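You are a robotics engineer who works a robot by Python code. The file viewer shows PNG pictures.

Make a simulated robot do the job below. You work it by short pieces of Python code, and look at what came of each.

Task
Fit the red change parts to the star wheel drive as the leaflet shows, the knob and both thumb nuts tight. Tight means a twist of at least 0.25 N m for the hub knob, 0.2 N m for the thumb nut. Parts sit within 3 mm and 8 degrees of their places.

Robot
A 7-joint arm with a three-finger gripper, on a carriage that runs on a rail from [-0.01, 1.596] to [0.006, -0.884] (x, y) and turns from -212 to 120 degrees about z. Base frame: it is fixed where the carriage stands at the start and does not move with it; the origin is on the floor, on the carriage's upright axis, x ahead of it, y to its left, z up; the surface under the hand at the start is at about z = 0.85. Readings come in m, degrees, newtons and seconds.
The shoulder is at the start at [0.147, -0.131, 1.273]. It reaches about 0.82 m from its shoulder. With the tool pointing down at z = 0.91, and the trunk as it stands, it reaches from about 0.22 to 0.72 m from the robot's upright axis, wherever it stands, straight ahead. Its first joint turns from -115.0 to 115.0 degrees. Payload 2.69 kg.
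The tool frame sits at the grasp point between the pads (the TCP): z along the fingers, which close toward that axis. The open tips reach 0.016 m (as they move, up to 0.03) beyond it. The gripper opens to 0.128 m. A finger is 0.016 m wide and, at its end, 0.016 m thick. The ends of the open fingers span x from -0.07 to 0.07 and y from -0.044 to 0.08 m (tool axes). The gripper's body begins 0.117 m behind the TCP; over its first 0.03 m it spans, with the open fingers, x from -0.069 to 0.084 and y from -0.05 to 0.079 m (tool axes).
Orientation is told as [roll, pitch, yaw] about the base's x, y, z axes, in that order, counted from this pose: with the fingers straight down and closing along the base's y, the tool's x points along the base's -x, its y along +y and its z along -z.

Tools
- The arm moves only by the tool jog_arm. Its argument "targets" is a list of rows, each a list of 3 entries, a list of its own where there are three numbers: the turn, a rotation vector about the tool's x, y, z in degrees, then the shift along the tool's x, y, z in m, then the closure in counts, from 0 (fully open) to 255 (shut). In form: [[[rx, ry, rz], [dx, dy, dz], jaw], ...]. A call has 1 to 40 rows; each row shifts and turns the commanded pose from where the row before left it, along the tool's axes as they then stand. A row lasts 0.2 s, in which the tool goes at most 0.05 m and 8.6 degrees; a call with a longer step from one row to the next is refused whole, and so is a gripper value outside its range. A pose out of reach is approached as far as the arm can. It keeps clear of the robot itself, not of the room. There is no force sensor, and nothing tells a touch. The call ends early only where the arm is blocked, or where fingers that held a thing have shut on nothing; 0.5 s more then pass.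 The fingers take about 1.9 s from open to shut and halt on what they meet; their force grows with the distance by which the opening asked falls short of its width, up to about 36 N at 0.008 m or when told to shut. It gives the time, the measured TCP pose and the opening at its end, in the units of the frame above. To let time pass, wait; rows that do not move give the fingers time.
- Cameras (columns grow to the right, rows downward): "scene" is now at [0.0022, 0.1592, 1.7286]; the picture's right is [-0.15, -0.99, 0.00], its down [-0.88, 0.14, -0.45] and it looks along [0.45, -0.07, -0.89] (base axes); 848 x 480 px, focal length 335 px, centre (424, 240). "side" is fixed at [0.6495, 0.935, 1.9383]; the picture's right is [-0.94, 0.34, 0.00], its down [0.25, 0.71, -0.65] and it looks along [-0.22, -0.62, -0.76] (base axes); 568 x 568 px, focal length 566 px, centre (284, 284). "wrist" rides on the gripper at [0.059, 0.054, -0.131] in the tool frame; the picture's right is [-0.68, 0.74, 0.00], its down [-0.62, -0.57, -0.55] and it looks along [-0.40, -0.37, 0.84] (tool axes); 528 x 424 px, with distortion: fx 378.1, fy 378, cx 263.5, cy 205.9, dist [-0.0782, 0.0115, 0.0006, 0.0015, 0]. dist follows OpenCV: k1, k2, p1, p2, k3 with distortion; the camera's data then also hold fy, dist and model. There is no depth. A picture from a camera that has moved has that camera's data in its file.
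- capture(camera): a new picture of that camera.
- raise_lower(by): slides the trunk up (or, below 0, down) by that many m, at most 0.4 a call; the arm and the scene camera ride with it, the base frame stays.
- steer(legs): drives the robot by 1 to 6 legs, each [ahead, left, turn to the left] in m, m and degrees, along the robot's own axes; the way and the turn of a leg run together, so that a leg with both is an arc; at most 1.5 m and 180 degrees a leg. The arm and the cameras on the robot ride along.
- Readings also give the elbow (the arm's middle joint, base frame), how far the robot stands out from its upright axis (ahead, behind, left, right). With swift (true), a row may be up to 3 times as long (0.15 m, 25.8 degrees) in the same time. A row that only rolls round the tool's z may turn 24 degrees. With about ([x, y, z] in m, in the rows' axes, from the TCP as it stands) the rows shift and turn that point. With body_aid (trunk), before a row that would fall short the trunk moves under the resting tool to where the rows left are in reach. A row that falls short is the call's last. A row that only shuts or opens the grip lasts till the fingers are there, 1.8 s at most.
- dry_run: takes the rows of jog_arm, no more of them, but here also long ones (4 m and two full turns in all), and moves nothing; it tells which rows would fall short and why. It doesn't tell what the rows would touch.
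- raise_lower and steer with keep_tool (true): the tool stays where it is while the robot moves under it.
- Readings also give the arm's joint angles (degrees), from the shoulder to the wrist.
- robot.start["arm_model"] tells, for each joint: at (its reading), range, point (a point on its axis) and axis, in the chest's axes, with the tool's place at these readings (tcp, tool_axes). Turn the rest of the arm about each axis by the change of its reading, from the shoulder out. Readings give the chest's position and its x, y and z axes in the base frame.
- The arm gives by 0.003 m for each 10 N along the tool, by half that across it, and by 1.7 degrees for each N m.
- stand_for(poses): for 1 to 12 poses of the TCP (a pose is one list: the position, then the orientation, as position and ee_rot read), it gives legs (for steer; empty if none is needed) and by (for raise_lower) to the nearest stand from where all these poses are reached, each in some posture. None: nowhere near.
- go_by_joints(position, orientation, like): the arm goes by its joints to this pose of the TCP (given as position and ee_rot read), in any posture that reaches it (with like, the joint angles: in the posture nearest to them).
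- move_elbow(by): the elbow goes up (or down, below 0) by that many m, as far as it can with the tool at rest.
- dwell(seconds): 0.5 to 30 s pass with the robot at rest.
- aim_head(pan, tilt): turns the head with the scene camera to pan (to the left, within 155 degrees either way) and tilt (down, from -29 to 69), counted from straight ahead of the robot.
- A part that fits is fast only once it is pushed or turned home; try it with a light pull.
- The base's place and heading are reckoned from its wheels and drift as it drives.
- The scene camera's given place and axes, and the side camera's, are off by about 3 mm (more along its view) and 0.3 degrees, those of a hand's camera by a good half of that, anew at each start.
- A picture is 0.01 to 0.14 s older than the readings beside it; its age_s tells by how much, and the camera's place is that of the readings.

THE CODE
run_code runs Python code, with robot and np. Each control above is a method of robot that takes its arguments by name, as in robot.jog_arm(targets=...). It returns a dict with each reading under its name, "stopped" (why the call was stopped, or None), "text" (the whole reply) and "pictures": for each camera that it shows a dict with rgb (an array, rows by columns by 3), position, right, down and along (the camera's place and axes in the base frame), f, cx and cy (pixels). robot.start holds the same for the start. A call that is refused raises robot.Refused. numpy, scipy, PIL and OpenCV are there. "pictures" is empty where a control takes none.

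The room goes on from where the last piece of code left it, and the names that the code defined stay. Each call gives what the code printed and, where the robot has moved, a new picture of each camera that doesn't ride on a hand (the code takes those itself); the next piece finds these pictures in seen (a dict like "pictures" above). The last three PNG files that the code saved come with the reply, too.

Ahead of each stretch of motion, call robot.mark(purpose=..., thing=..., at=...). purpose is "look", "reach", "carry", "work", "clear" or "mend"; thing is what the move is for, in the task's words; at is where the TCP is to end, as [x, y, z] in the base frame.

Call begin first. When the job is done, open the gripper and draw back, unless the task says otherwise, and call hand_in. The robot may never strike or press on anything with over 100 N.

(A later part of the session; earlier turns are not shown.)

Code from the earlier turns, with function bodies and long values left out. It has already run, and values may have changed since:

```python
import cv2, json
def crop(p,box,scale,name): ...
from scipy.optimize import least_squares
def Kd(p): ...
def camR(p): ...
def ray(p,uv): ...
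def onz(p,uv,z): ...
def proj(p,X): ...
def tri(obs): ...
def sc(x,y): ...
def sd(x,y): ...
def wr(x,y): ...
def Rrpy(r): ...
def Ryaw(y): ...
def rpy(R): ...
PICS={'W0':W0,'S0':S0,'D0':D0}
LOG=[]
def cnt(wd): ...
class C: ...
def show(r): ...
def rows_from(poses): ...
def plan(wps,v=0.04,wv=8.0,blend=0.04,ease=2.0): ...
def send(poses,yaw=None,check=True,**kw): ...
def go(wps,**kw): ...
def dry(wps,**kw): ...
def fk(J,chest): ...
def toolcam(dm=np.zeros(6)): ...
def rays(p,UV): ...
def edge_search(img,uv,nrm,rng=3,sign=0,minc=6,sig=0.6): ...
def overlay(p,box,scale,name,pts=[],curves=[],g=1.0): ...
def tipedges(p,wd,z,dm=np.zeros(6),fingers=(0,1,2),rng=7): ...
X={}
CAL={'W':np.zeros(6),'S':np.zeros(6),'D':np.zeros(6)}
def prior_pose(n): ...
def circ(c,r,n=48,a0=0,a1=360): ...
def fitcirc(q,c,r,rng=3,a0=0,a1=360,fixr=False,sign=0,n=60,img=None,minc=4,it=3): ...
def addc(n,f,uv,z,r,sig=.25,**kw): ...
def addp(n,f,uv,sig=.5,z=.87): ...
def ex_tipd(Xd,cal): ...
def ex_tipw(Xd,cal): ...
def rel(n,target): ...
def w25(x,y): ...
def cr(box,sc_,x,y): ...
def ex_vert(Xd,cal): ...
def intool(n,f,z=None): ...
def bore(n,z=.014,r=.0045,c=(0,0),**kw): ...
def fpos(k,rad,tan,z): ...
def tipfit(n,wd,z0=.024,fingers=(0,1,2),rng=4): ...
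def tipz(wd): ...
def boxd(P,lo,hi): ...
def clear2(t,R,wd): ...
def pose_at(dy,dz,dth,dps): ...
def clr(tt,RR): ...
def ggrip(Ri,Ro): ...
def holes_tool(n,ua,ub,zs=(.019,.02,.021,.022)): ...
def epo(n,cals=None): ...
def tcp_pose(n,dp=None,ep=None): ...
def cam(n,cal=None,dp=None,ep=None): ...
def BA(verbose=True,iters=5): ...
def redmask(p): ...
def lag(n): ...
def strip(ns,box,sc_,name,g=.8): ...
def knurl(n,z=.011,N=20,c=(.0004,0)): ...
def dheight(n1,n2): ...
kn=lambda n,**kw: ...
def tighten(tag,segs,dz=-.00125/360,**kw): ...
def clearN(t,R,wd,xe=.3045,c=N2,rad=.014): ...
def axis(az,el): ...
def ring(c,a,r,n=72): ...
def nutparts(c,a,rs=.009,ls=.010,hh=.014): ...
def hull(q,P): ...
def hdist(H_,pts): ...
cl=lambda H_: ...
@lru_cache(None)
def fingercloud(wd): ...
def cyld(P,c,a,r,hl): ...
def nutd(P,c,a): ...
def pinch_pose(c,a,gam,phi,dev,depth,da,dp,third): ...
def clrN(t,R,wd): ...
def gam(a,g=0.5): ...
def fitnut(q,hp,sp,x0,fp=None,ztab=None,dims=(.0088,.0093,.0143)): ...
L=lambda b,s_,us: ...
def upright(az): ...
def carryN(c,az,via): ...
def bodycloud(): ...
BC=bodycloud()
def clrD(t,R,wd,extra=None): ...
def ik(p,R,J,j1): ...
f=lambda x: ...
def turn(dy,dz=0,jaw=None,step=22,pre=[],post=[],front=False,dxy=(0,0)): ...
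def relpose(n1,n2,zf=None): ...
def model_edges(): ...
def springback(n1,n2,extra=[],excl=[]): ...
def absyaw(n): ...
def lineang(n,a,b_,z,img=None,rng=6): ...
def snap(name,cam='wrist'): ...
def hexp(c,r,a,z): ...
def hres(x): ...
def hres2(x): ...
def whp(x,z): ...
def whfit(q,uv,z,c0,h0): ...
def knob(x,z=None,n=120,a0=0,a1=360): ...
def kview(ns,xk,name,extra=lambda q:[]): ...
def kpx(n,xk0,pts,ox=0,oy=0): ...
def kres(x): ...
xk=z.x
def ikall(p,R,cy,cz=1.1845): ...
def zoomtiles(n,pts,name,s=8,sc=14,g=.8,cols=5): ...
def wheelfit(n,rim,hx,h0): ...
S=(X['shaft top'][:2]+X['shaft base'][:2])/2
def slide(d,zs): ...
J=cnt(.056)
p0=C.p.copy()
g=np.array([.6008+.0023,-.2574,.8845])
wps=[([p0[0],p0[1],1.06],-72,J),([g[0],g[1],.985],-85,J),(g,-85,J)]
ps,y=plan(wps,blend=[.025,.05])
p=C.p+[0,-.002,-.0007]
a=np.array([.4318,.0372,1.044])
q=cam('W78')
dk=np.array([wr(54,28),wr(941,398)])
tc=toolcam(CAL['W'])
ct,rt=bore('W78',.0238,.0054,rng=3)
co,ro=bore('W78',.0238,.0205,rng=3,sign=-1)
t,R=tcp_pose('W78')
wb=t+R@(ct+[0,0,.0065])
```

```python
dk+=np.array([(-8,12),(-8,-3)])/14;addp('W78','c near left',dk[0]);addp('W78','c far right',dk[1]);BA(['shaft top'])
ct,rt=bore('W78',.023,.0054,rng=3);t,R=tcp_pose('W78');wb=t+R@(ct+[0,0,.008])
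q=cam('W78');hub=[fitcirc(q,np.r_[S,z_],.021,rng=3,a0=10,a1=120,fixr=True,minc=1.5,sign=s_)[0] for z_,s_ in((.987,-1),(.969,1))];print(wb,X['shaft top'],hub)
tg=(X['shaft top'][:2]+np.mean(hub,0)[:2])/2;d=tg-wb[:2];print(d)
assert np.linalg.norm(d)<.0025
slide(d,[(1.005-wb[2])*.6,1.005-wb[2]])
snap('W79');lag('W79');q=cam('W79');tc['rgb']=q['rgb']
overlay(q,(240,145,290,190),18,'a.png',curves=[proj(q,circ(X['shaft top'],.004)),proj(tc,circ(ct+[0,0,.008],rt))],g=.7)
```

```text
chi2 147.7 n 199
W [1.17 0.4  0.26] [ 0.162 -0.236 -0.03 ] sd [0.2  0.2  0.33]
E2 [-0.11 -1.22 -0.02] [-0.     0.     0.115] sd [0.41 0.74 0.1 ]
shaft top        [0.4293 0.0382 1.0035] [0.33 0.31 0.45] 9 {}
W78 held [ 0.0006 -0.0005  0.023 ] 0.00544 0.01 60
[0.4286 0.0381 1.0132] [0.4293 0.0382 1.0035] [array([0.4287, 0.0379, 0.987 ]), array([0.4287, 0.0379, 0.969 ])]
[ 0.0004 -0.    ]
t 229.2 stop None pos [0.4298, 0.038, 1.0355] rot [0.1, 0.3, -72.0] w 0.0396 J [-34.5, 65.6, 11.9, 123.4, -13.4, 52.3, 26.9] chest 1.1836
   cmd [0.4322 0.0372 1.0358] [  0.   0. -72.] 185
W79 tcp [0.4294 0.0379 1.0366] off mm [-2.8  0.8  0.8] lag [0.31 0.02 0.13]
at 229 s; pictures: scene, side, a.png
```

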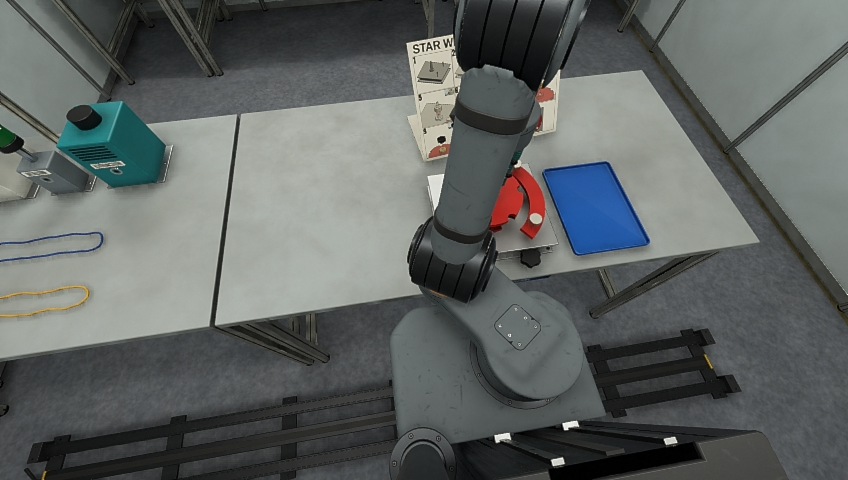

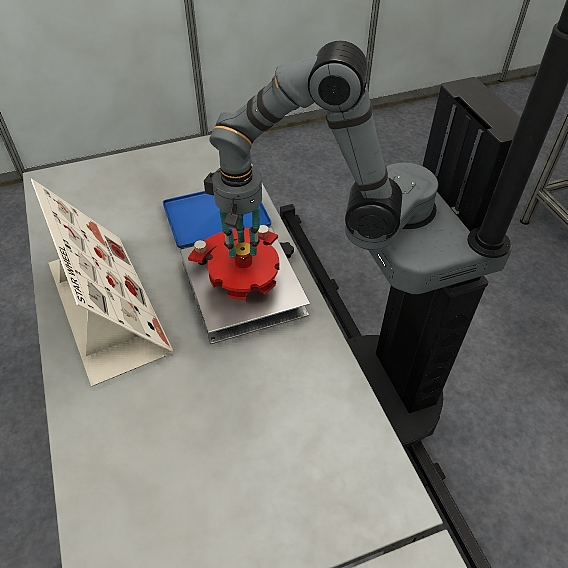

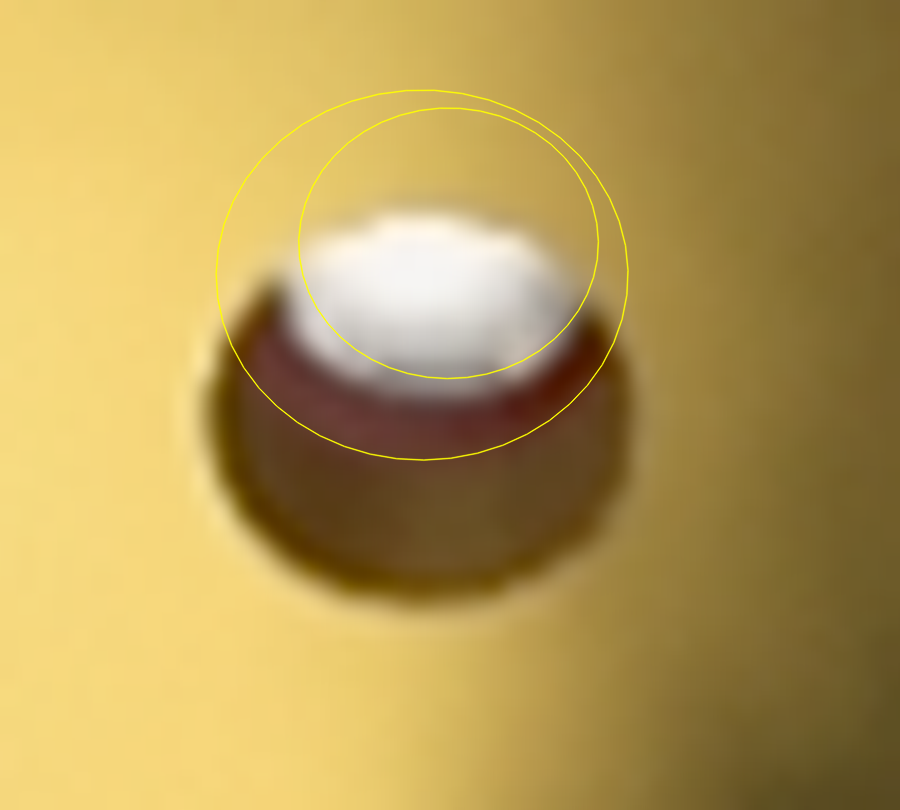

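```python
slide([.00015,-.0005],[-.0015,-.004,-.008,-.014,-.0175,-.0188])
snap('W80');lag('W80');q=cam('W80');tc['rgb']=q['rgb'];bore('W80',.023,.021,rng=3,sign=-1)
overlay(q,(170,70,370,250),5,'a.png',curves=[proj(q,circ(X['shaft top'],.004))],g=.8)
```

```text
t 230.7 stop None pos [0.4302, 0.0383, 1.0176] rot [0.1, 0.2, -72.0] w 0.0396 J [-35.1, 66.4, 14.5, 125.2, -11.9, 46.9, 28.1] chest 1.1836
   cmd [0.4323 0.0367 1.017 ] [  0.   0. -72.] 185
W80 tcp [0.4299 0.0371 1.018 ] off mm [-2.4  0.5  1. ] lag [ 0.18 -0.06  0.18]
W80 held [ 0.0006 -0.0006  0.023 ] 0.0211 0.09 37
at 231 s; pictures: scene, side, a.png
```

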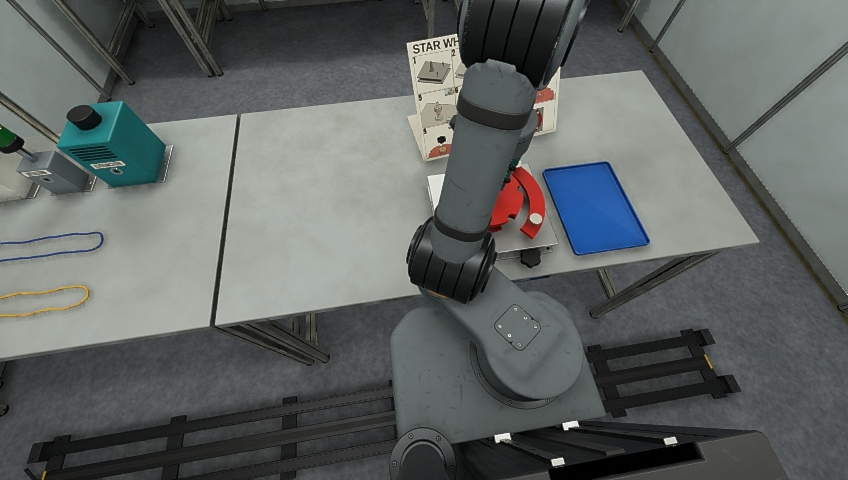

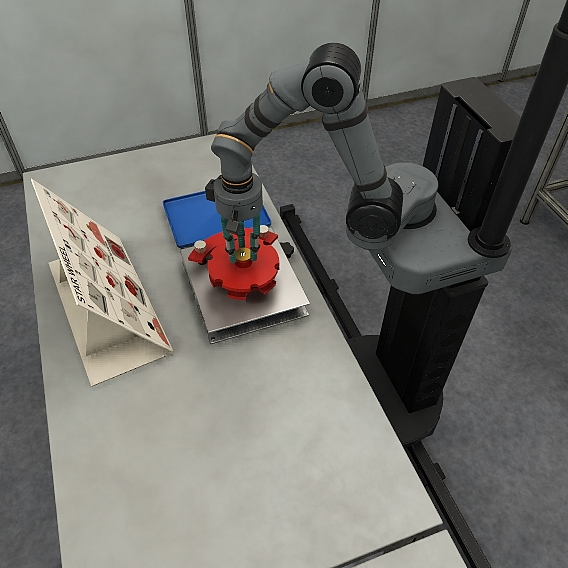

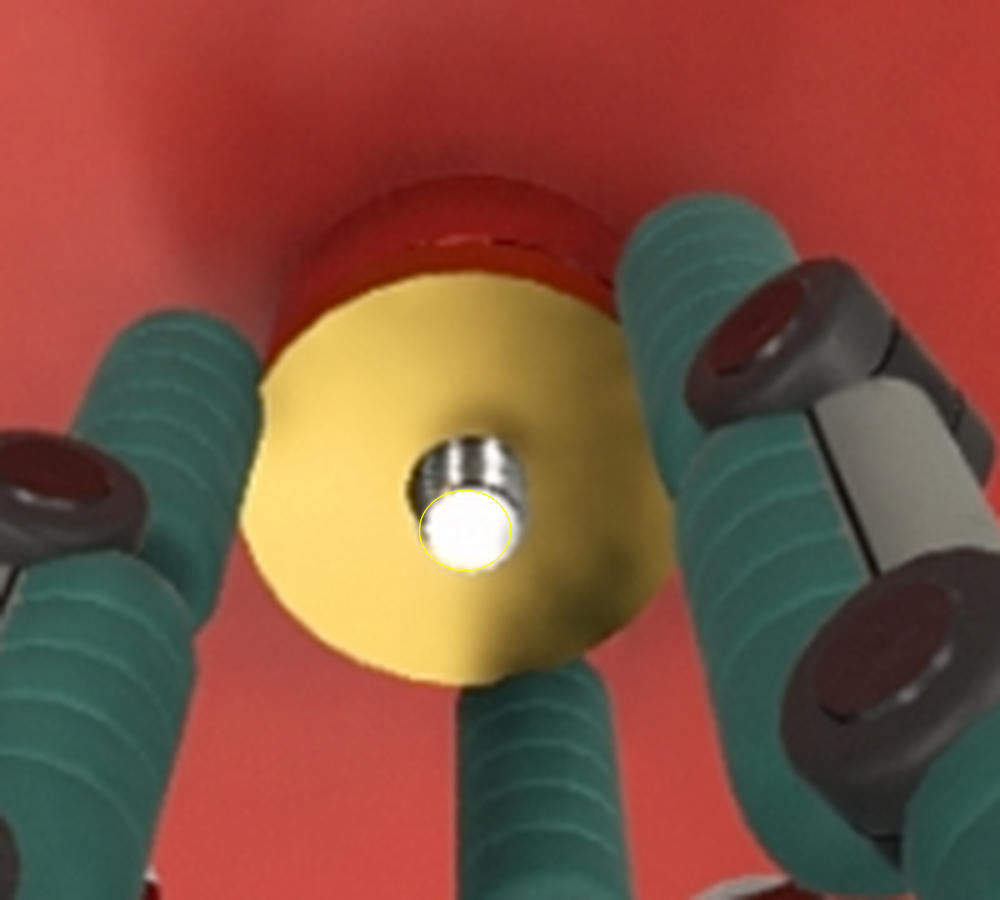

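```python
x0=np.array([.2885,-.055,.879])
for n,pts,ox in(('W53',[(1363,20),(1385,460)],960),('W15',[(545,10),(645,470)],480),('W9',[(290,10),(475,90)],0)):
    print(n,'table edge',[onz(cam(n),u,.851)[:2] for u in kpx(n,x0,pts,ox)])
for n,pts,ox in(('W53',[(1078,10),(1150,470)],960),('W15',[(729,10),(788,255)],480),('W9',[(5,297),(470,437)],0)):
    print(n,'deck edge',[onz(cam(n),u,.901)[:2] for u in kpx(n,x0,pts,ox)])
GE=np.array([onz(cam('W70'),wr(*u),.941)[:2] for u in[(483,465),(474,531),(520,535),(530,468)]]);print('guide end',GE)
from matplotlib.path import Path as MP
```

```text
W53 table edge [array([ 0.251 , -0.0811]), array([0.251 , 0.0064])]
W15 table edge [array([0.2522, 0.0004]), array([ 0.2517, -0.0942])]
W9 table edge [array([ 0.2506, -0.0547]), array([ 0.2504, -0.0126])]
W53 deck edge [array([ 0.3064, -0.1006]), array([ 0.305 , -0.0243])]
W15 deck edge [array([ 0.3055, -0.0216]), array([ 0.3066, -0.0605])]
W9 deck edge [array([ 0.3066, -0.0992]), array([ 0.3026, -0.009 ])]
guide end [[ 0.3412 -0.0263]
 [ 0.3123 -0.0484]
 [ 0.325  -0.0641]
 [ 0.3538 -0.0409]]
Traceback (most recent call last):
  File "code122", line 7, in <module>
    from matplotlib.path import Path as MP
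ModuleNotFoundError: No module named 'matplotlib'
at 231 s; pictures: none, as the robot has not moved
```

```python
def pdist(P,poly): 
    c=(np.array(poly)*1e3).astype(np.float32);return -np.array([cv2.pointPolygonTest(c,(float(p[0]*1e3),float(p[1]*1e3)),True) for p in P])/1e3
def prism(P,poly,z0,z1):
    dz=np.maximum(z0-P[:,2],P[:,2]-z1);m=dz<.012
    if not m.any(): return .012
    d=pdist(P[m],poly);dz=dz[m];return np.where((d>0)|(dz>0),np.hypot(np.maximum(d,0),np.maximum(dz,0)),np.maximum(d,dz)).min()
DK=[X[k][:2] for k in('c near left','c near right','c far right','c far left')]
def clrK(t,R,wd,xk):
    P=t+np.vstack([fingercloud(round(wd,4)),BC])@R.T;Z=np.array([0,0,1.]);Kp=knob(xk,n=360)[:,:2]
    F=np.array([t+R@fpos(k,wd/2+.008,0,.022) for k in range(3)])
    return dict(deck=round(prism(P,DK,.893,.901)*1e3,1),guide=round(prism(P,GE,.931,.941)*1e3,1),wheel=round(cyld(P,np.r_[S,.95],Z,.085,.02)*1e3,1),knob=((pdist(F,Kp)-.008)*1e3).round(1),ang=np.degrees(np.arctan2(F[:,1]-xk[1],F[:,0]-xk[0])).round(0)%360)
for y in(-42,-38,-34):
    u=np.array([np.cos(np.radians(y+210)),np.sin(np.radians(y+210)),0]);v=np.array([u[1],-u[0],0])
    for off in(.004,.006):
        t=np.r_[xk[:2],.898]+u*(.0173+off)+v*.0008
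        print(y,off,t,clrK(t,Ryaw(y),.064,xk),clrK(t,Ryaw(y),.053,xk))
```

```text
-42 0.004 [ 0.2726 -0.0513  0.898 ] {'deck': np.float64(-3.4), 'guide': np.float64(19.8), 'wheel': np.float64(38.3), 'knob': array([ 5.7,  5. , 28.6]), 'ang': array([ 80., 256., 167.])} {'deck': np.float64(0.1), 'guide': np.float64(18.8), 'wheel': np.float64(43.4), 'knob': array([ 0.4, -0. , 23.1]), 'ang': array([ 86., 250., 167.])}
-42 0.006 [ 0.2706 -0.0508  0.898 ] {'deck': np.float64(-1.6), 'guide': np.float64(21.3), 'wheel': np.float64(39.8), 'knob': array([ 5.2,  4.8, 30.6]), 'ang': array([ 83., 252., 167.])} {'deck': np.float64(2.1), 'guide': np.float64(20.3), 'wheel': np.float64(44.9), 'knob': array([ 0. , -0.4, 25.1]), 'ang': array([ 89., 246., 167.])}
-38 0.004 [ 0.2723 -0.0527  0.898 ] {'deck': np.float64(-0.8), 'guide': np.float64(21.5), 'wheel': np.float64(40.2), 'knob': array([ 4.9,  4.2, 28.7]), 'ang': array([ 84., 260., 171.])} {'deck': np.float64(2.7), 'guide': np.float64(20.2), 'wheel': np.float64(45.1), 'knob': array([-0.4,  0.7, 23.2]), 'ang': array([ 90., 254., 171.])}
-38 0.006 [ 0.2703 -0.0524  0.898 ] {'deck': np.float64(1.2), 'guide': np.float64(22.9), 'wheel': np.float64(41.8), 'knob': array([ 4.5,  5. , 30.7]), 'ang': array([ 87., 256., 171.])} {'deck': np.float64(3.3), 'guide': np.float64(21.7), 'wheel': np.float64(46.7), 'knob': array([-0.6,  0.3, 25.2]), 'ang': array([ 93., 250., 171.])}
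-34 0.004 [ 0.272  -0.0542  0.898 ] {'deck': np.float64(2.1), 'guide': np.float64(23.2), 'wheel': np.float64(42.3), 'knob': array([ 4.2,  3.4, 29. ]), 'ang': array([ 88., 264., 175.])} {'deck': np.float64(3.3), 'guide': np.float64(21.5), 'wheel': np.float64(47.0), 'knob': array([-1. ,  0.3, 23.5]), 'ang': array([ 94., 258., 175.])}
-34 0.006 [ 0.27   -0.0541  0.898 ] {'deck': np.float64(3.6), 'guide': np.float64(24.5), 'wheel': np.float64(44.1), 'knob': array([ 3.9,  4.2, 31. ]), 'ang': array([ 91., 260., 175.])} {'deck': np.float64(4.2), 'guide': np.float64(23.0), 'wheel': np.float64(48.7), 'knob': array([-1.1,  1. , 25.5]), 'ang': array([ 97., 254., 175.])}
at 231 s; pictures: none, as the robot has not moved
```

```python
J=cnt(.064);p0=C.p.copy();g=np.array([.2701+.002,-.0532,.94])
wps=[([p0[0],p0[1],1.062],-68,J),([g[0],g[1],1.02],-36,J),(g,-36,J)]
dry(wps+[([g[0],g[1],.897],-36,J),([g[0]-.017,g[1]+.004,.898],-51,J),([.279,-.056,.897],-30,J)],blend=[.02,.035,0,0,0])
ps,y=plan(wps,blend=[.02,.035],v=.035);print([(p[0]).round(3) for p in ps])
assert 'every row is in reach' in robot.dry_run(targets=rows_from(plan(wps+[([g[0],g[1],.897],-36,J),([g[0]-.017,g[1]+.004,.898],-51,J)],blend=[.02,.035,0,0])[0]))['text']
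robot.mark(purpose='clear',thing='brass washer',at=[float(p0[0]),float(p0[1]),1.05])
send([(p0,C.R,J)])
robot.mark(purpose='reach',thing='hub knob',at=[.271,-.053,.898])
send(ps,y)
snap('W81');lag('W81');q=cam('W81');overlay(q,(0,0,528,424),2,'a.png',pts=[proj(q,X['c near right'])],curves=[proj(q,knob(xk)),proj(q,np.linspace(X['c near right'],X['c near left'],30)[:20])],g=.7)
```

```text
16 every row is in reach
[array([0.432, 0.037, 1.021]), array([0.432, 0.037, 1.032]), array([0.431, 0.036, 1.05 ]), array([0.408, 0.023, 1.056]), array([0.378, 0.006, 1.048]), array([ 0.349, -0.01 ,  1.04 ]), array([ 0.319, -0.027,  1.032]), array([ 0.289, -0.043,  1.023]), array([ 0.273, -0.053,  0.995]), array([ 0.272, -0.053,  0.964]), array([ 0.272, -0.053,  0.946]), array([ 0.272, -0.053,  0.94 ])]
t 231.5 stop None pos [0.4303, 0.0371, 1.0174] rot [0.1, 0.2, -72.0] w 0.0638 J [-35.2, 66.5, 14.6, 125.4, -11.8, 46.7, 28.2] chest 1.1835
   cmd [0.4323 0.0367 1.017 ] [  0.   0. -72.] 128
t 234.4 stop None pos [0.2691, -0.0508, 0.9398] rot [-0.1, 0.0, -36.2] w 0.0638 J [-37.7, 108.2, 24.5, 137.6, -5.3, 20.9, -39.5] chest 1.1839
   cmd [ 0.2721 -0.0532  0.94  ] [  0.   0. -36.] 128
W81 tcp [ 0.2683 -0.0522  0.9402] off mm [-3.8  1.   0.2] lag [ 0.06  0.04 -0.06]
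at 234 s; pictures: scene, side, a.png
```

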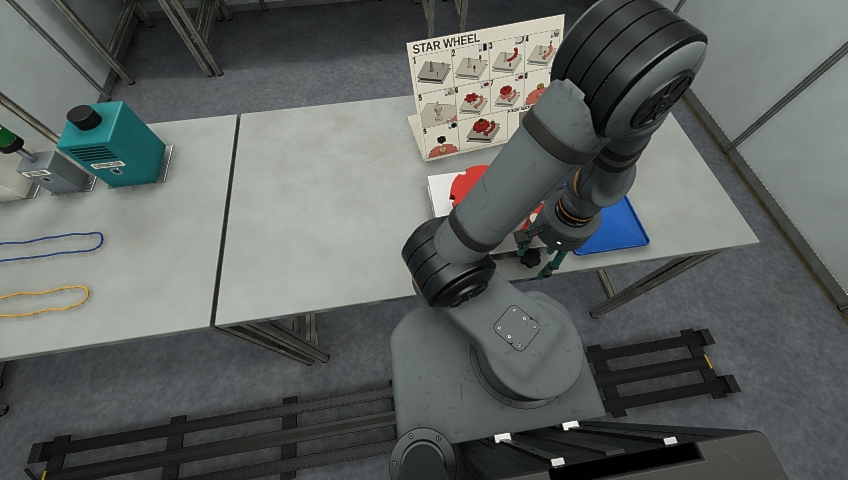

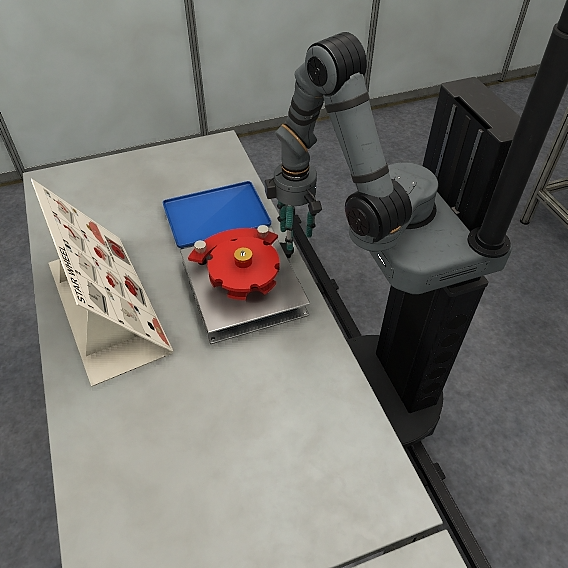

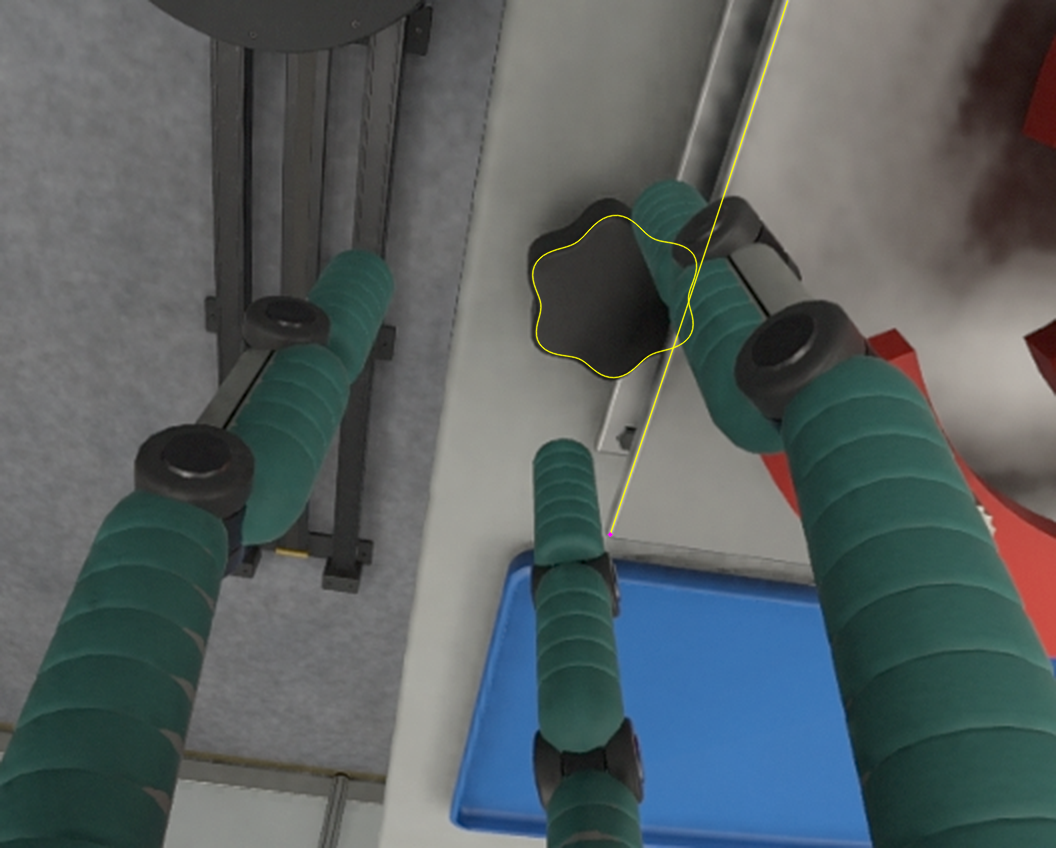

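```python
def kfit(q,x,a0,a1,rng=3,free=(0,1,5),minc=8):
    x=x.copy();free=list(free)
    for it in range(3):
        uv=proj(q,knob(x,n=120,a0=a0,a1=a1));t=proj(q,knob(x,n=120,a0=a0+.1,a1=a1+.1))-uv;nr=np.c_[t[:,1],-t[:,0]];nr/=np.linalg.norm(nr,axis=1)[:,None];nr*=np.sign(((uv-proj(q,x[:3]))*nr).sum(1))[:,None]
        e,ok=edge_search(gam(q['rgb'],.7),uv,nr,rng=rng if it==0 else 1.5,sign=1,minc=minc)
        def f(v):
            y=x.copy();y[free]=v;return ((proj(q,knob(y,n=120,a0=a0,a1=a1))-e)*nr).sum(1)[ok]
        z=least_squares(f,x[free],loss='cauchy',f_scale=.3,x_scale=[1 if i==5 else 1e-3 for i in free]);x[free]=z.x
    print('knob',x,np.median(abs(z.fun)).round(2),ok.sum());return x
x81=kfit(q,xk,175,320);print(onz(q,wr(609,538),.9012)-X['c near right'])
tg=np.r_[x81[:2]+np.array([.2701,-.0532])-xk[:2],.8985];g=rel('W81',tg);print(g,g-C.p,clrK(tg,Ryaw(-36),.064,x81))
assert np.linalg.norm((g-C.p)[:2])<.004
go([(g,-36,J)],v=.014)
snap('W82');lag('W82');q=cam('W82');x82=kfit(q,x81,175,240);t,R=tcp_pose('W82');print(clrK(t,R,.053,x82));overlay(q,(130,60,430,300),4,'a.png',curves=[proj(q,knob(x82))],g=.6)
```

```text
knob [  0.2924  -0.0575   0.8786   0.0227   0.0021 -14.665   -0.    ] 0.21 109
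[-0.0001 -0.0013  0.0002]
[ 0.2731 -0.0553  0.8983] [ 0.001  -0.0021 -0.0417] {'deck': np.float64(3.5), 'guide': np.float64(23.4), 'wheel': np.float64(44.1), 'knob': array([ 4.2,  4.6, 30.8]), 'ang': array([ 89., 258., 173.])}
t 235.8 stop None pos [0.2706, -0.0551, 0.8979] rot [-0.1, 0.0, -36.2] w 0.0638 J [-38.7, 109.0, 34.3, 136.6, -2.8, 10.7, -36.6] chest 1.1839
   cmd [ 0.2731 -0.0553  0.8983] [  0.   0. -36.] 128
W82 tcp [ 0.2699 -0.0562  0.8974] off mm [-3.2 -0.9 -0.8] lag [ 0.04  0.06 -0.06]
knob [  0.2923  -0.0572   0.8786   0.0227   0.0021 -15.9758  -0.    ] 0.19 109
{'deck': np.float64(3.2), 'guide': np.float64(20.4), 'wheel': np.float64(49.1), 'knob': array([-3. ,  2.9, 24.7]), 'ang': array([ 94., 255., 175.])}
at 236 s; pictures: scene, side, a.png
```

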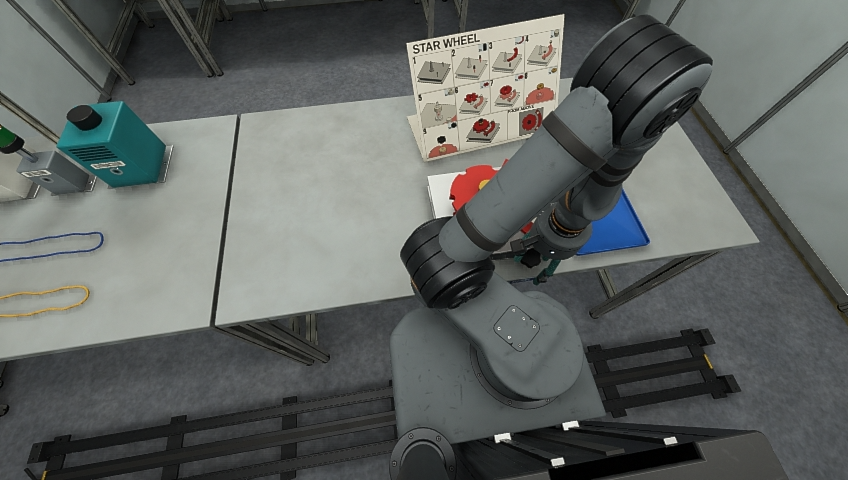

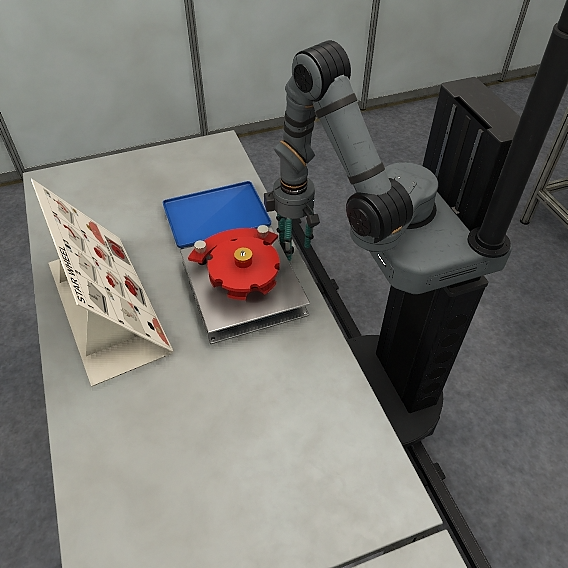

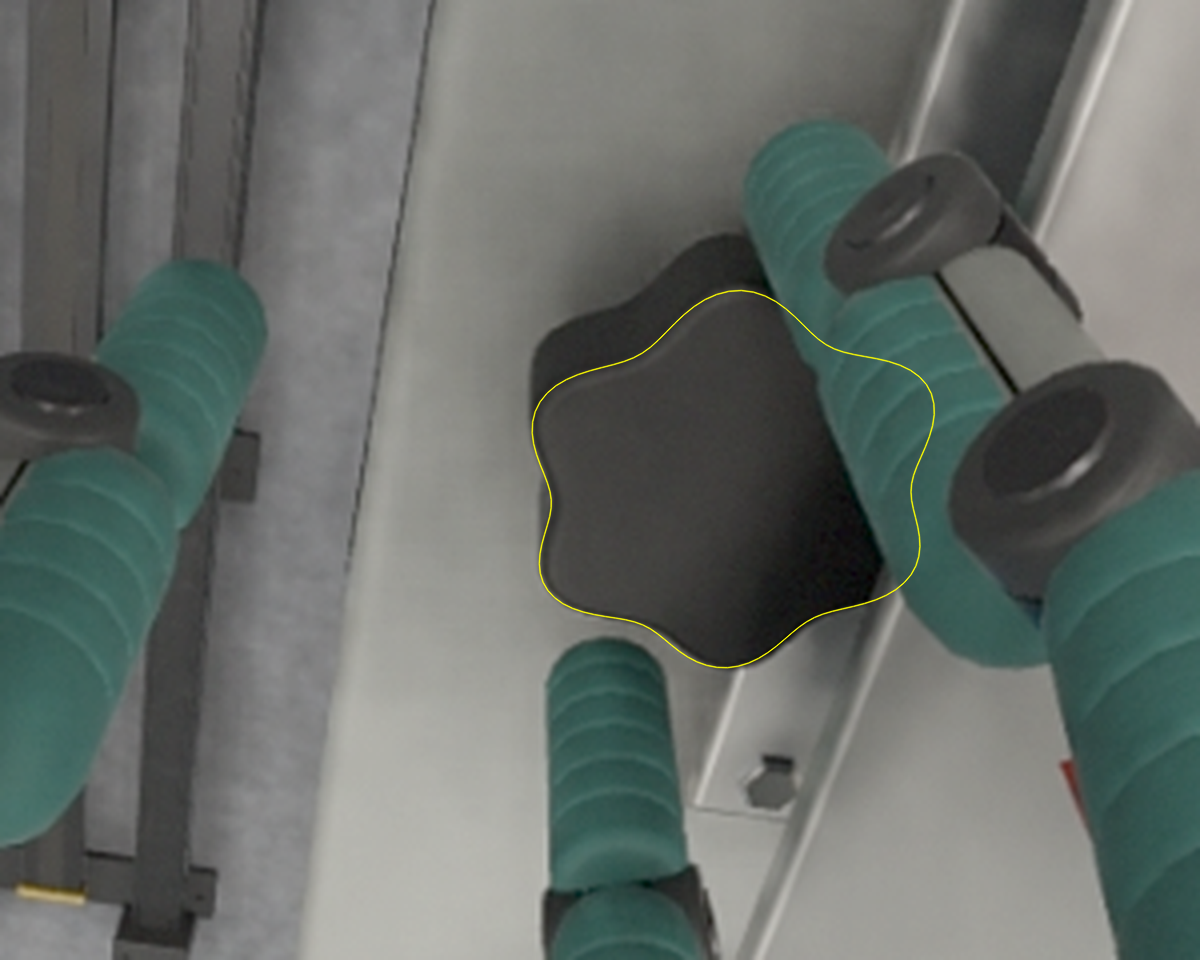

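```python
x82=kfit(q,x81,205,315);k=clrK(t,R,.053,x82)['knob'];print(k)
s=(k[1]-k[0])/2e3;p=C.p+s*np.array([.105,.995,0])
send([(p,C.R,cnt(.059))])
snap('W83');lag('W83');q=cam('W83');t,R=tcp_pose('W83');x83=kfit(q,x82,205,315,free=(0,1),minc=15);k=clrK(t,R,.053,x83);print(k)
overlay(q,(130,60,430,300),3,'a.png',curves=[proj(q,knob(x83))],g=.6)
k=k['knob'];assert abs(k[1]-k[0])<2.2
send([(C.p,C.R,cnt(.047))])
snap('W84');lag('W84');q=cam('W84');overlay(q,(130,60,430,300),4,'b.png',curves=[proj(q,knob(x83))],g=.6)
```

```text
knob [  0.2928  -0.0573   0.8786   0.0227   0.0021 -14.9469  -0.    ] 0.1 112
[-2.9  2.7 25.1]
t 236.4 stop None pos [0.2702, -0.0511, 0.8982] rot [-0.1, 0.0, -36.2] w 0.0591 J [-39.2, 109.0, 34.2, 137.0, -2.8, 10.3, -36.0] chest 1.1839
   cmd [ 0.2734 -0.0525  0.8983] [  0.   0. -36.] 137
W83 tcp [ 0.2705 -0.0524  0.8978] off mm [-2.9  0.  -0.5] lag [ 0.01  0.04 -0.06]
knob [  0.2925  -0.0556   0.8786   0.0227   0.0021 -14.9469  -0.    ] 0.2 81
{'deck': np.float64(3.2), 'guide': np.float64(22.7), 'wheel': np.float64(47.0), 'knob': array([-0.8,  0.8, 24.2]), 'ang': array([ 93., 254., 173.])}
t 237.4 stop None pos [0.2703, -0.0511, 0.8983] rot [-0.1, -0.1, -36.2] w 0.0567 J [-39.2, 109.0, 34.1, 137.0, -2.6, 10.3, -36.2] chest 1.1839
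   cmd [ 0.2734 -0.0525  0.8983] [  0.   0. -36.] 161
W84 tcp [ 0.2706 -0.0525  0.8979] off mm [-2.8 -0.  -0.4] lag [-0.04 -0.01 -0.06]
at 237 s; pictures: scene, side, a.png, b.png
```

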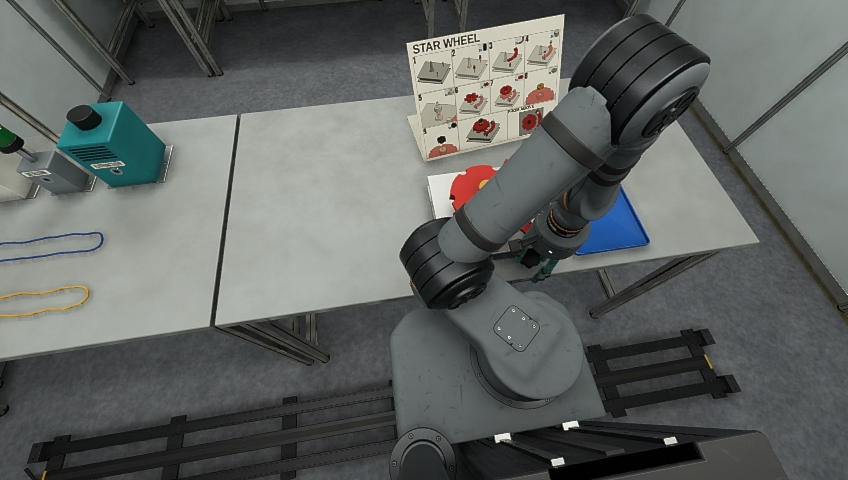

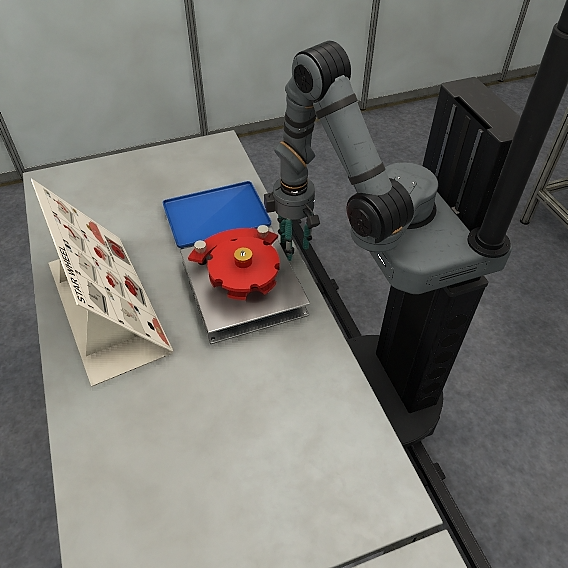

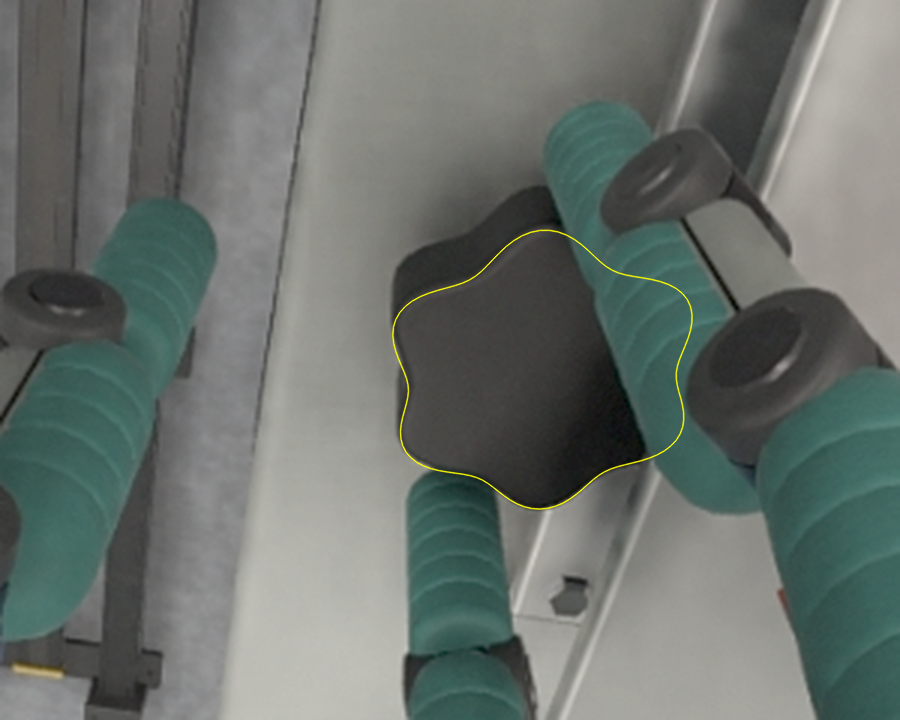

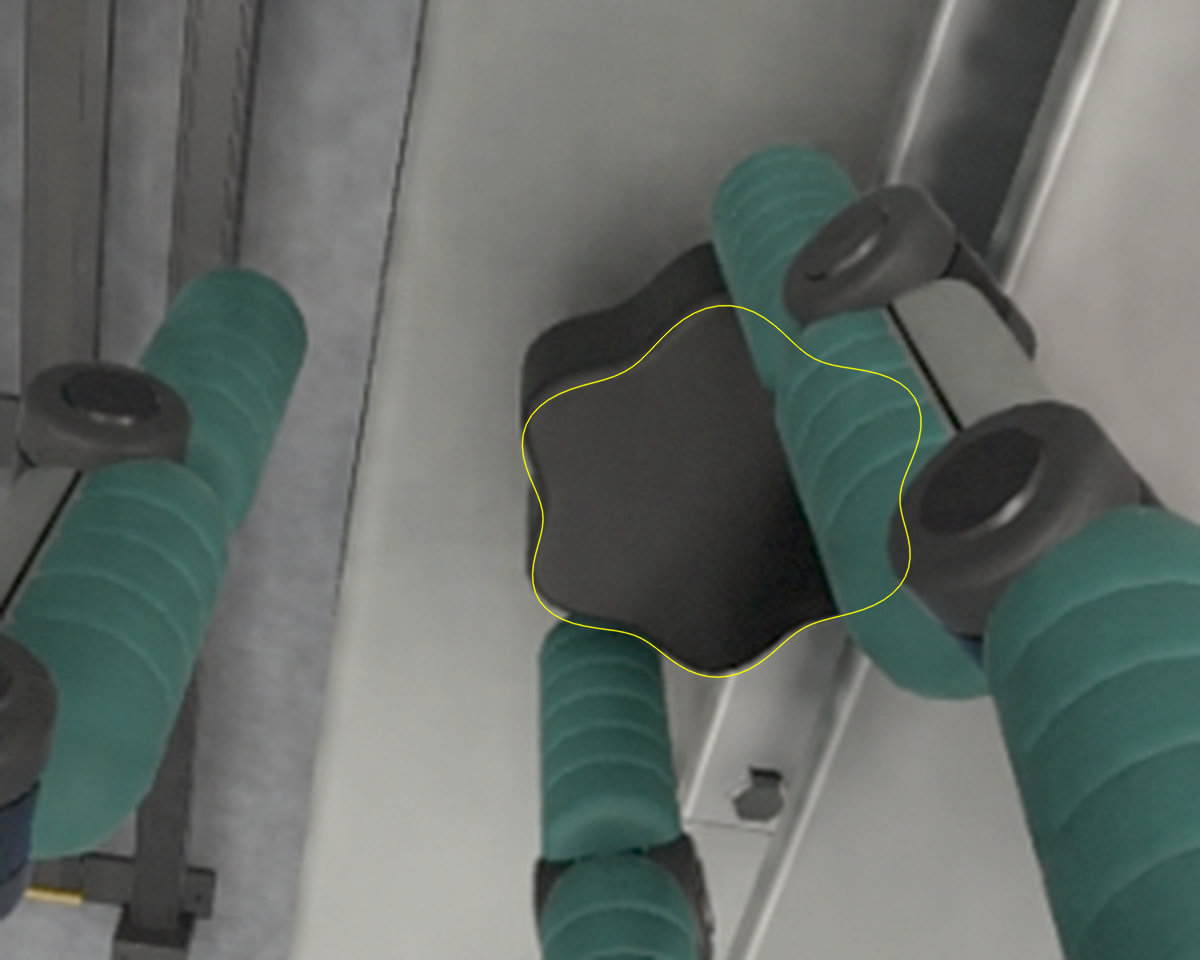

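```python
t,R=tcp_pose('W84');x84=kfit(q,x83,205,315,free=(0,1),minc=15);kt=R.T@(x84[:3]-t);print(kt)
K1=np.array([.2755,x84[1],x84[2]])
ps=[]
for f,dz in((.03,.002),(.3,.0025),(.68,.0025),(.96,.002),(1,.0005),(1,-.0003)):
    Rr=Ryaw(-36-15*f);k_=x84[:3]+(K1-x84[:3])*f+[0,0,dz];ps.append((C.p+(k_-Rr@kt)-(x84[:3]-Ryaw(-36)@kt),Rr,C.jaw))
robot.mark(purpose='work',thing='hub knob (drawn out from under the deck)',at=ps[-1][0].tolist())
send(ps,-51)
snap('W85');lag('W85');q=cam('W85');t,R=tcp_pose('W85');x85=x84.copy();x85[:3]=t+R@kt;x85[5]-=15;print(x85)
overlay(q,(130,60,430,300),4,'a.png',curves=[proj(q,knob(x85))],g=.6)
snap('D85','side');overlay(cam('D85'),(265,215,325,275),12,'b.png',g=.6)
```

```text
knob [  0.2921  -0.055    0.8786   0.0227   0.0021 -14.9469  -0.    ] 0.15 78
[-0.0188  0.0106  0.0193]
t 238.8 stop None pos [0.2549, -0.0456, 0.8983] rot [0.0, 0.0, -50.9] w 0.0567 J [-42.8, 114.5, 33.6, 137.4, -1.9, 10.5, -24.3] chest 1.1836
   cmd [ 0.2582 -0.047   0.898 ] [  0.   0. -51.] 161
W85 tcp [ 0.2552 -0.0469  0.8996] off mm [-3.   0.1  1.6] lag [ 0.08 -0.08  0.32]
[  0.2753  -0.0547   0.8803   0.0227   0.0021 -29.9469  -0.    ]
at 239 s; pictures: scene, side, a.png, b.png
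```

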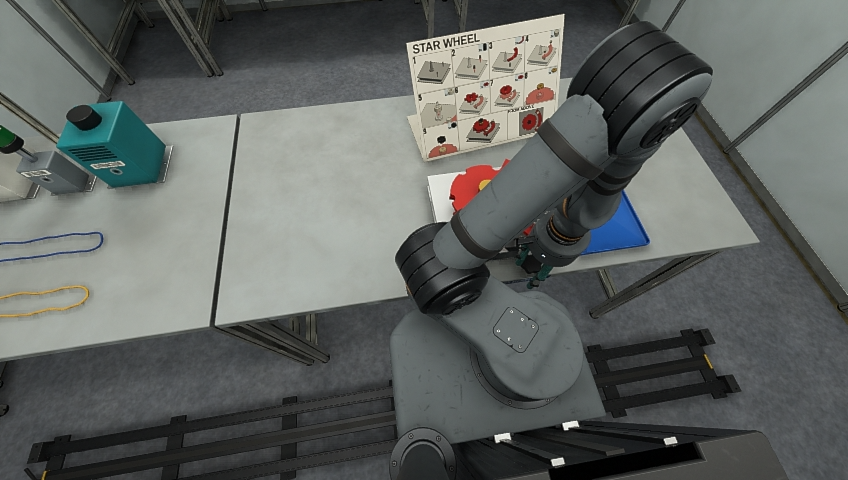

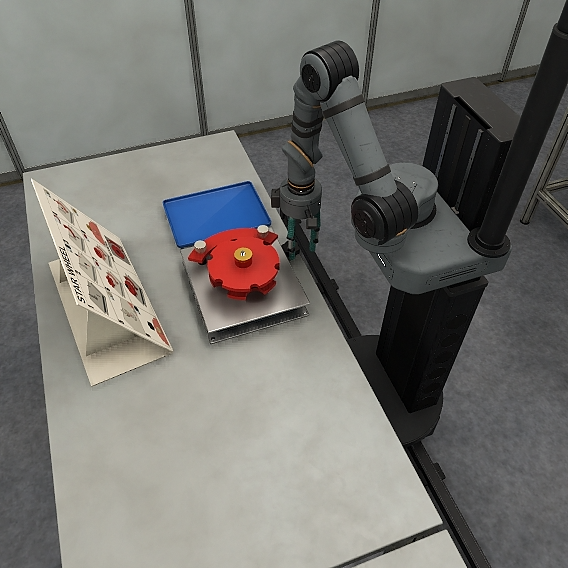

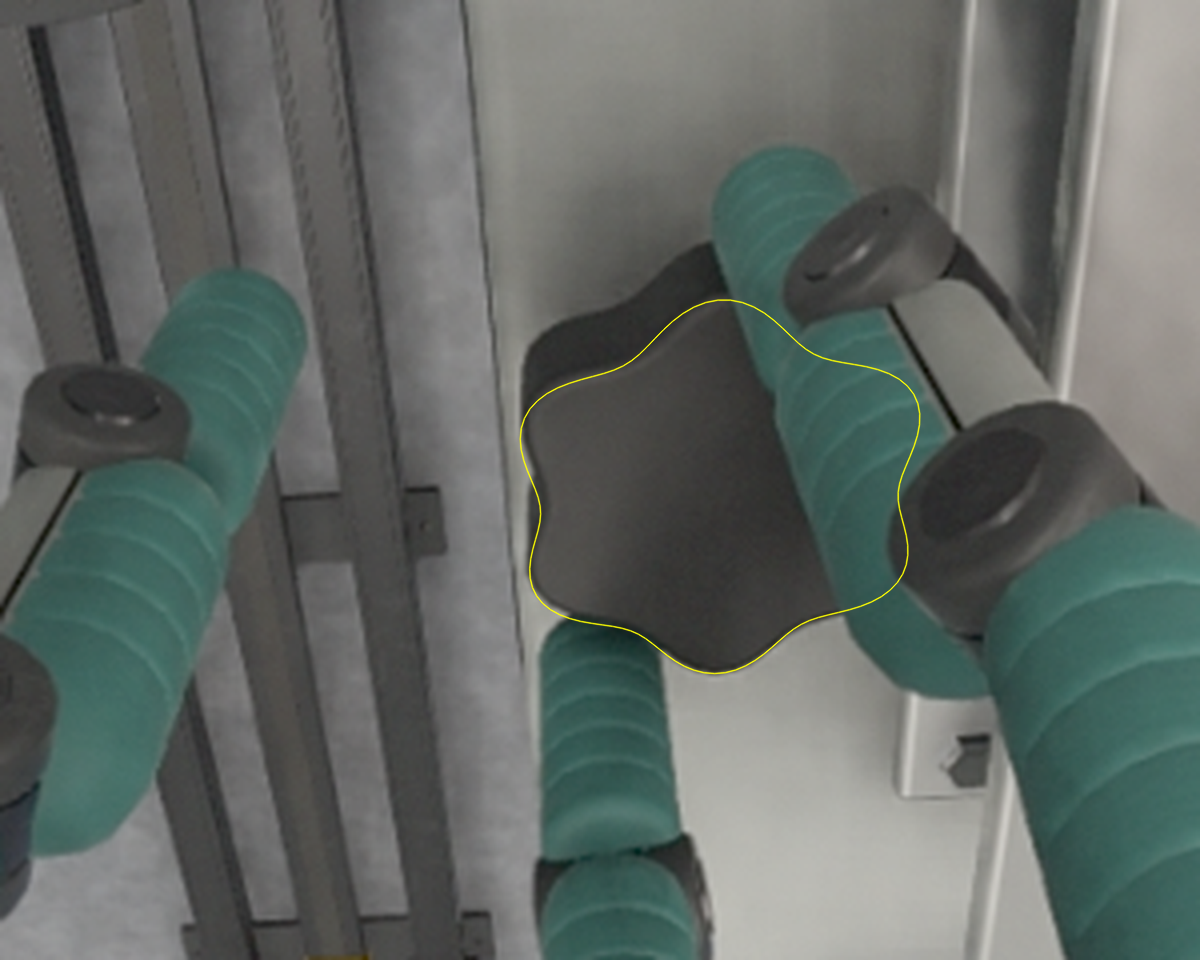

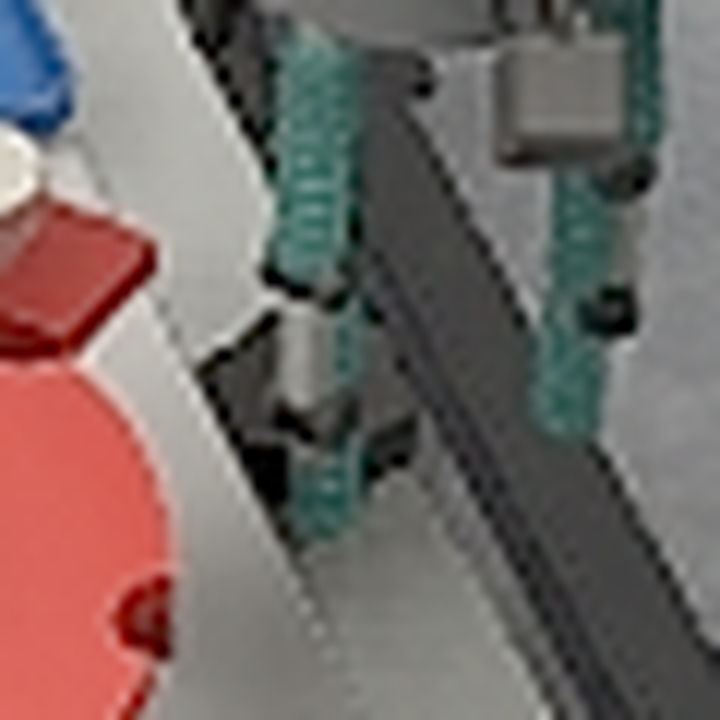

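```python
K=x85[:2].copy()
def cc(t,y,w):
    F=np.array([t+Ryaw(y)@fpos(k,w/2+.008,0,.022) for k in range(3)]);return ((np.linalg.norm(F[:,:2]-K,axis=1)-.033)*1e3).round(1)
t0=np.r_[t[:2],.898];t1=np.r_[K+[-.0008,0],.8975]
print(cc(t0,-51,.0567))
RG=[(0,.070),(.3,.070),(.6,.067),(.85,.063),(1,.060)]
for f,w in RG:
    tt=t0+(t1-t0)*f;y=-51+21*f;k=clrK(tt,Ryaw(y),w,x85);k2=clrK(tt,Ryaw(y),.07,x85);print(f,w,cc(tt,y,w),k['deck'],k['guide'],'if fingers lag',k2['deck'],'if lead',cc(tt,y,w-.004))
```

```text
[-1.2 -1.4 25. ]
0 0.07 [ 4.3  4.1 31.6] 5.5 27.4 if fingers lag 5.5 if lead [ 2.6  2.4 29.6]
0.3 0.07 [ 6.4  3.1 25.3] 4.3 27.0 if fingers lag 4.3 if lead [ 4.5  1.2 23.3]
0.6 0.067 [ 6.6  3.1 17.4] 3.5 25.8 if fingers lag 2.5 if lead [ 4.7  1.1 15.4]
0.85 0.063 [ 5.6  3.9 10.3] 3.1 24.3 if fingers lag 1.4 if lead [3.7 1.9 8.3]
1 0.06 [4.6 4.6 5.8] 2.7 23.1 if fingers lag 0.9 if lead [2.6 2.6 3.8]
at 239 s; pictures: none, as the robot has not moved
```

```python
p0=C.p+[0,0,-.0005];D=np.r_[(t1-t0)[:2],0]
robot.mark(purpose='reach',thing='hub knob',at=(p0+D).tolist())
ps=[(p0,C.R,cnt(.052)),(p0,C.R,cnt(.069))]+[(p0+D*f+[0,b,0],Ryaw(-51+21*f),cnt(w)) for f,b,w in((.25,-.0012,.069),(.6,-.0017,.069),(.88,-.0007,.064),(1,0,.060))]
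send(ps,-30)
snap('W86');lag('W86');q=cam('W86');t,R=tcp_pose('W86');x86=x85.copy();x86[2]=.8786;x86=kfit(q,x86,200,380,rng=5,minc=15);K=x86[:2].copy();print(cc(t,-30,.05),R.T@(x86[:3]-t))
overlay(q,(130,60,430,300),4,'a.png',curves=[proj(q,knob(x86))],g=.6)
```

```text
t 240.7 stop None pos [0.2754, -0.0529, 0.8959] rot [0.2, 0.3, -30.1] w 0.0604 J [-42.2, 110.5, 35.0, 133.8, -4.0, 13.2, -40.8] chest 1.1836
   cmd [ 0.2776 -0.0548  0.8975] [  0.   0. -30.] 135
W86 tcp [ 0.2755 -0.0541  0.8967] off mm [-2.1  0.7 -0.7] lag [0.23 0.19 0.03]
knob [  0.2768  -0.0526   0.8786   0.0227   0.0021 -32.8016  -0.    ] 0.11 105
[-2.   0.7  1.4] [-0.0005  0.0019  0.0181]
at 241 s; pictures: scene, side, a.png
```

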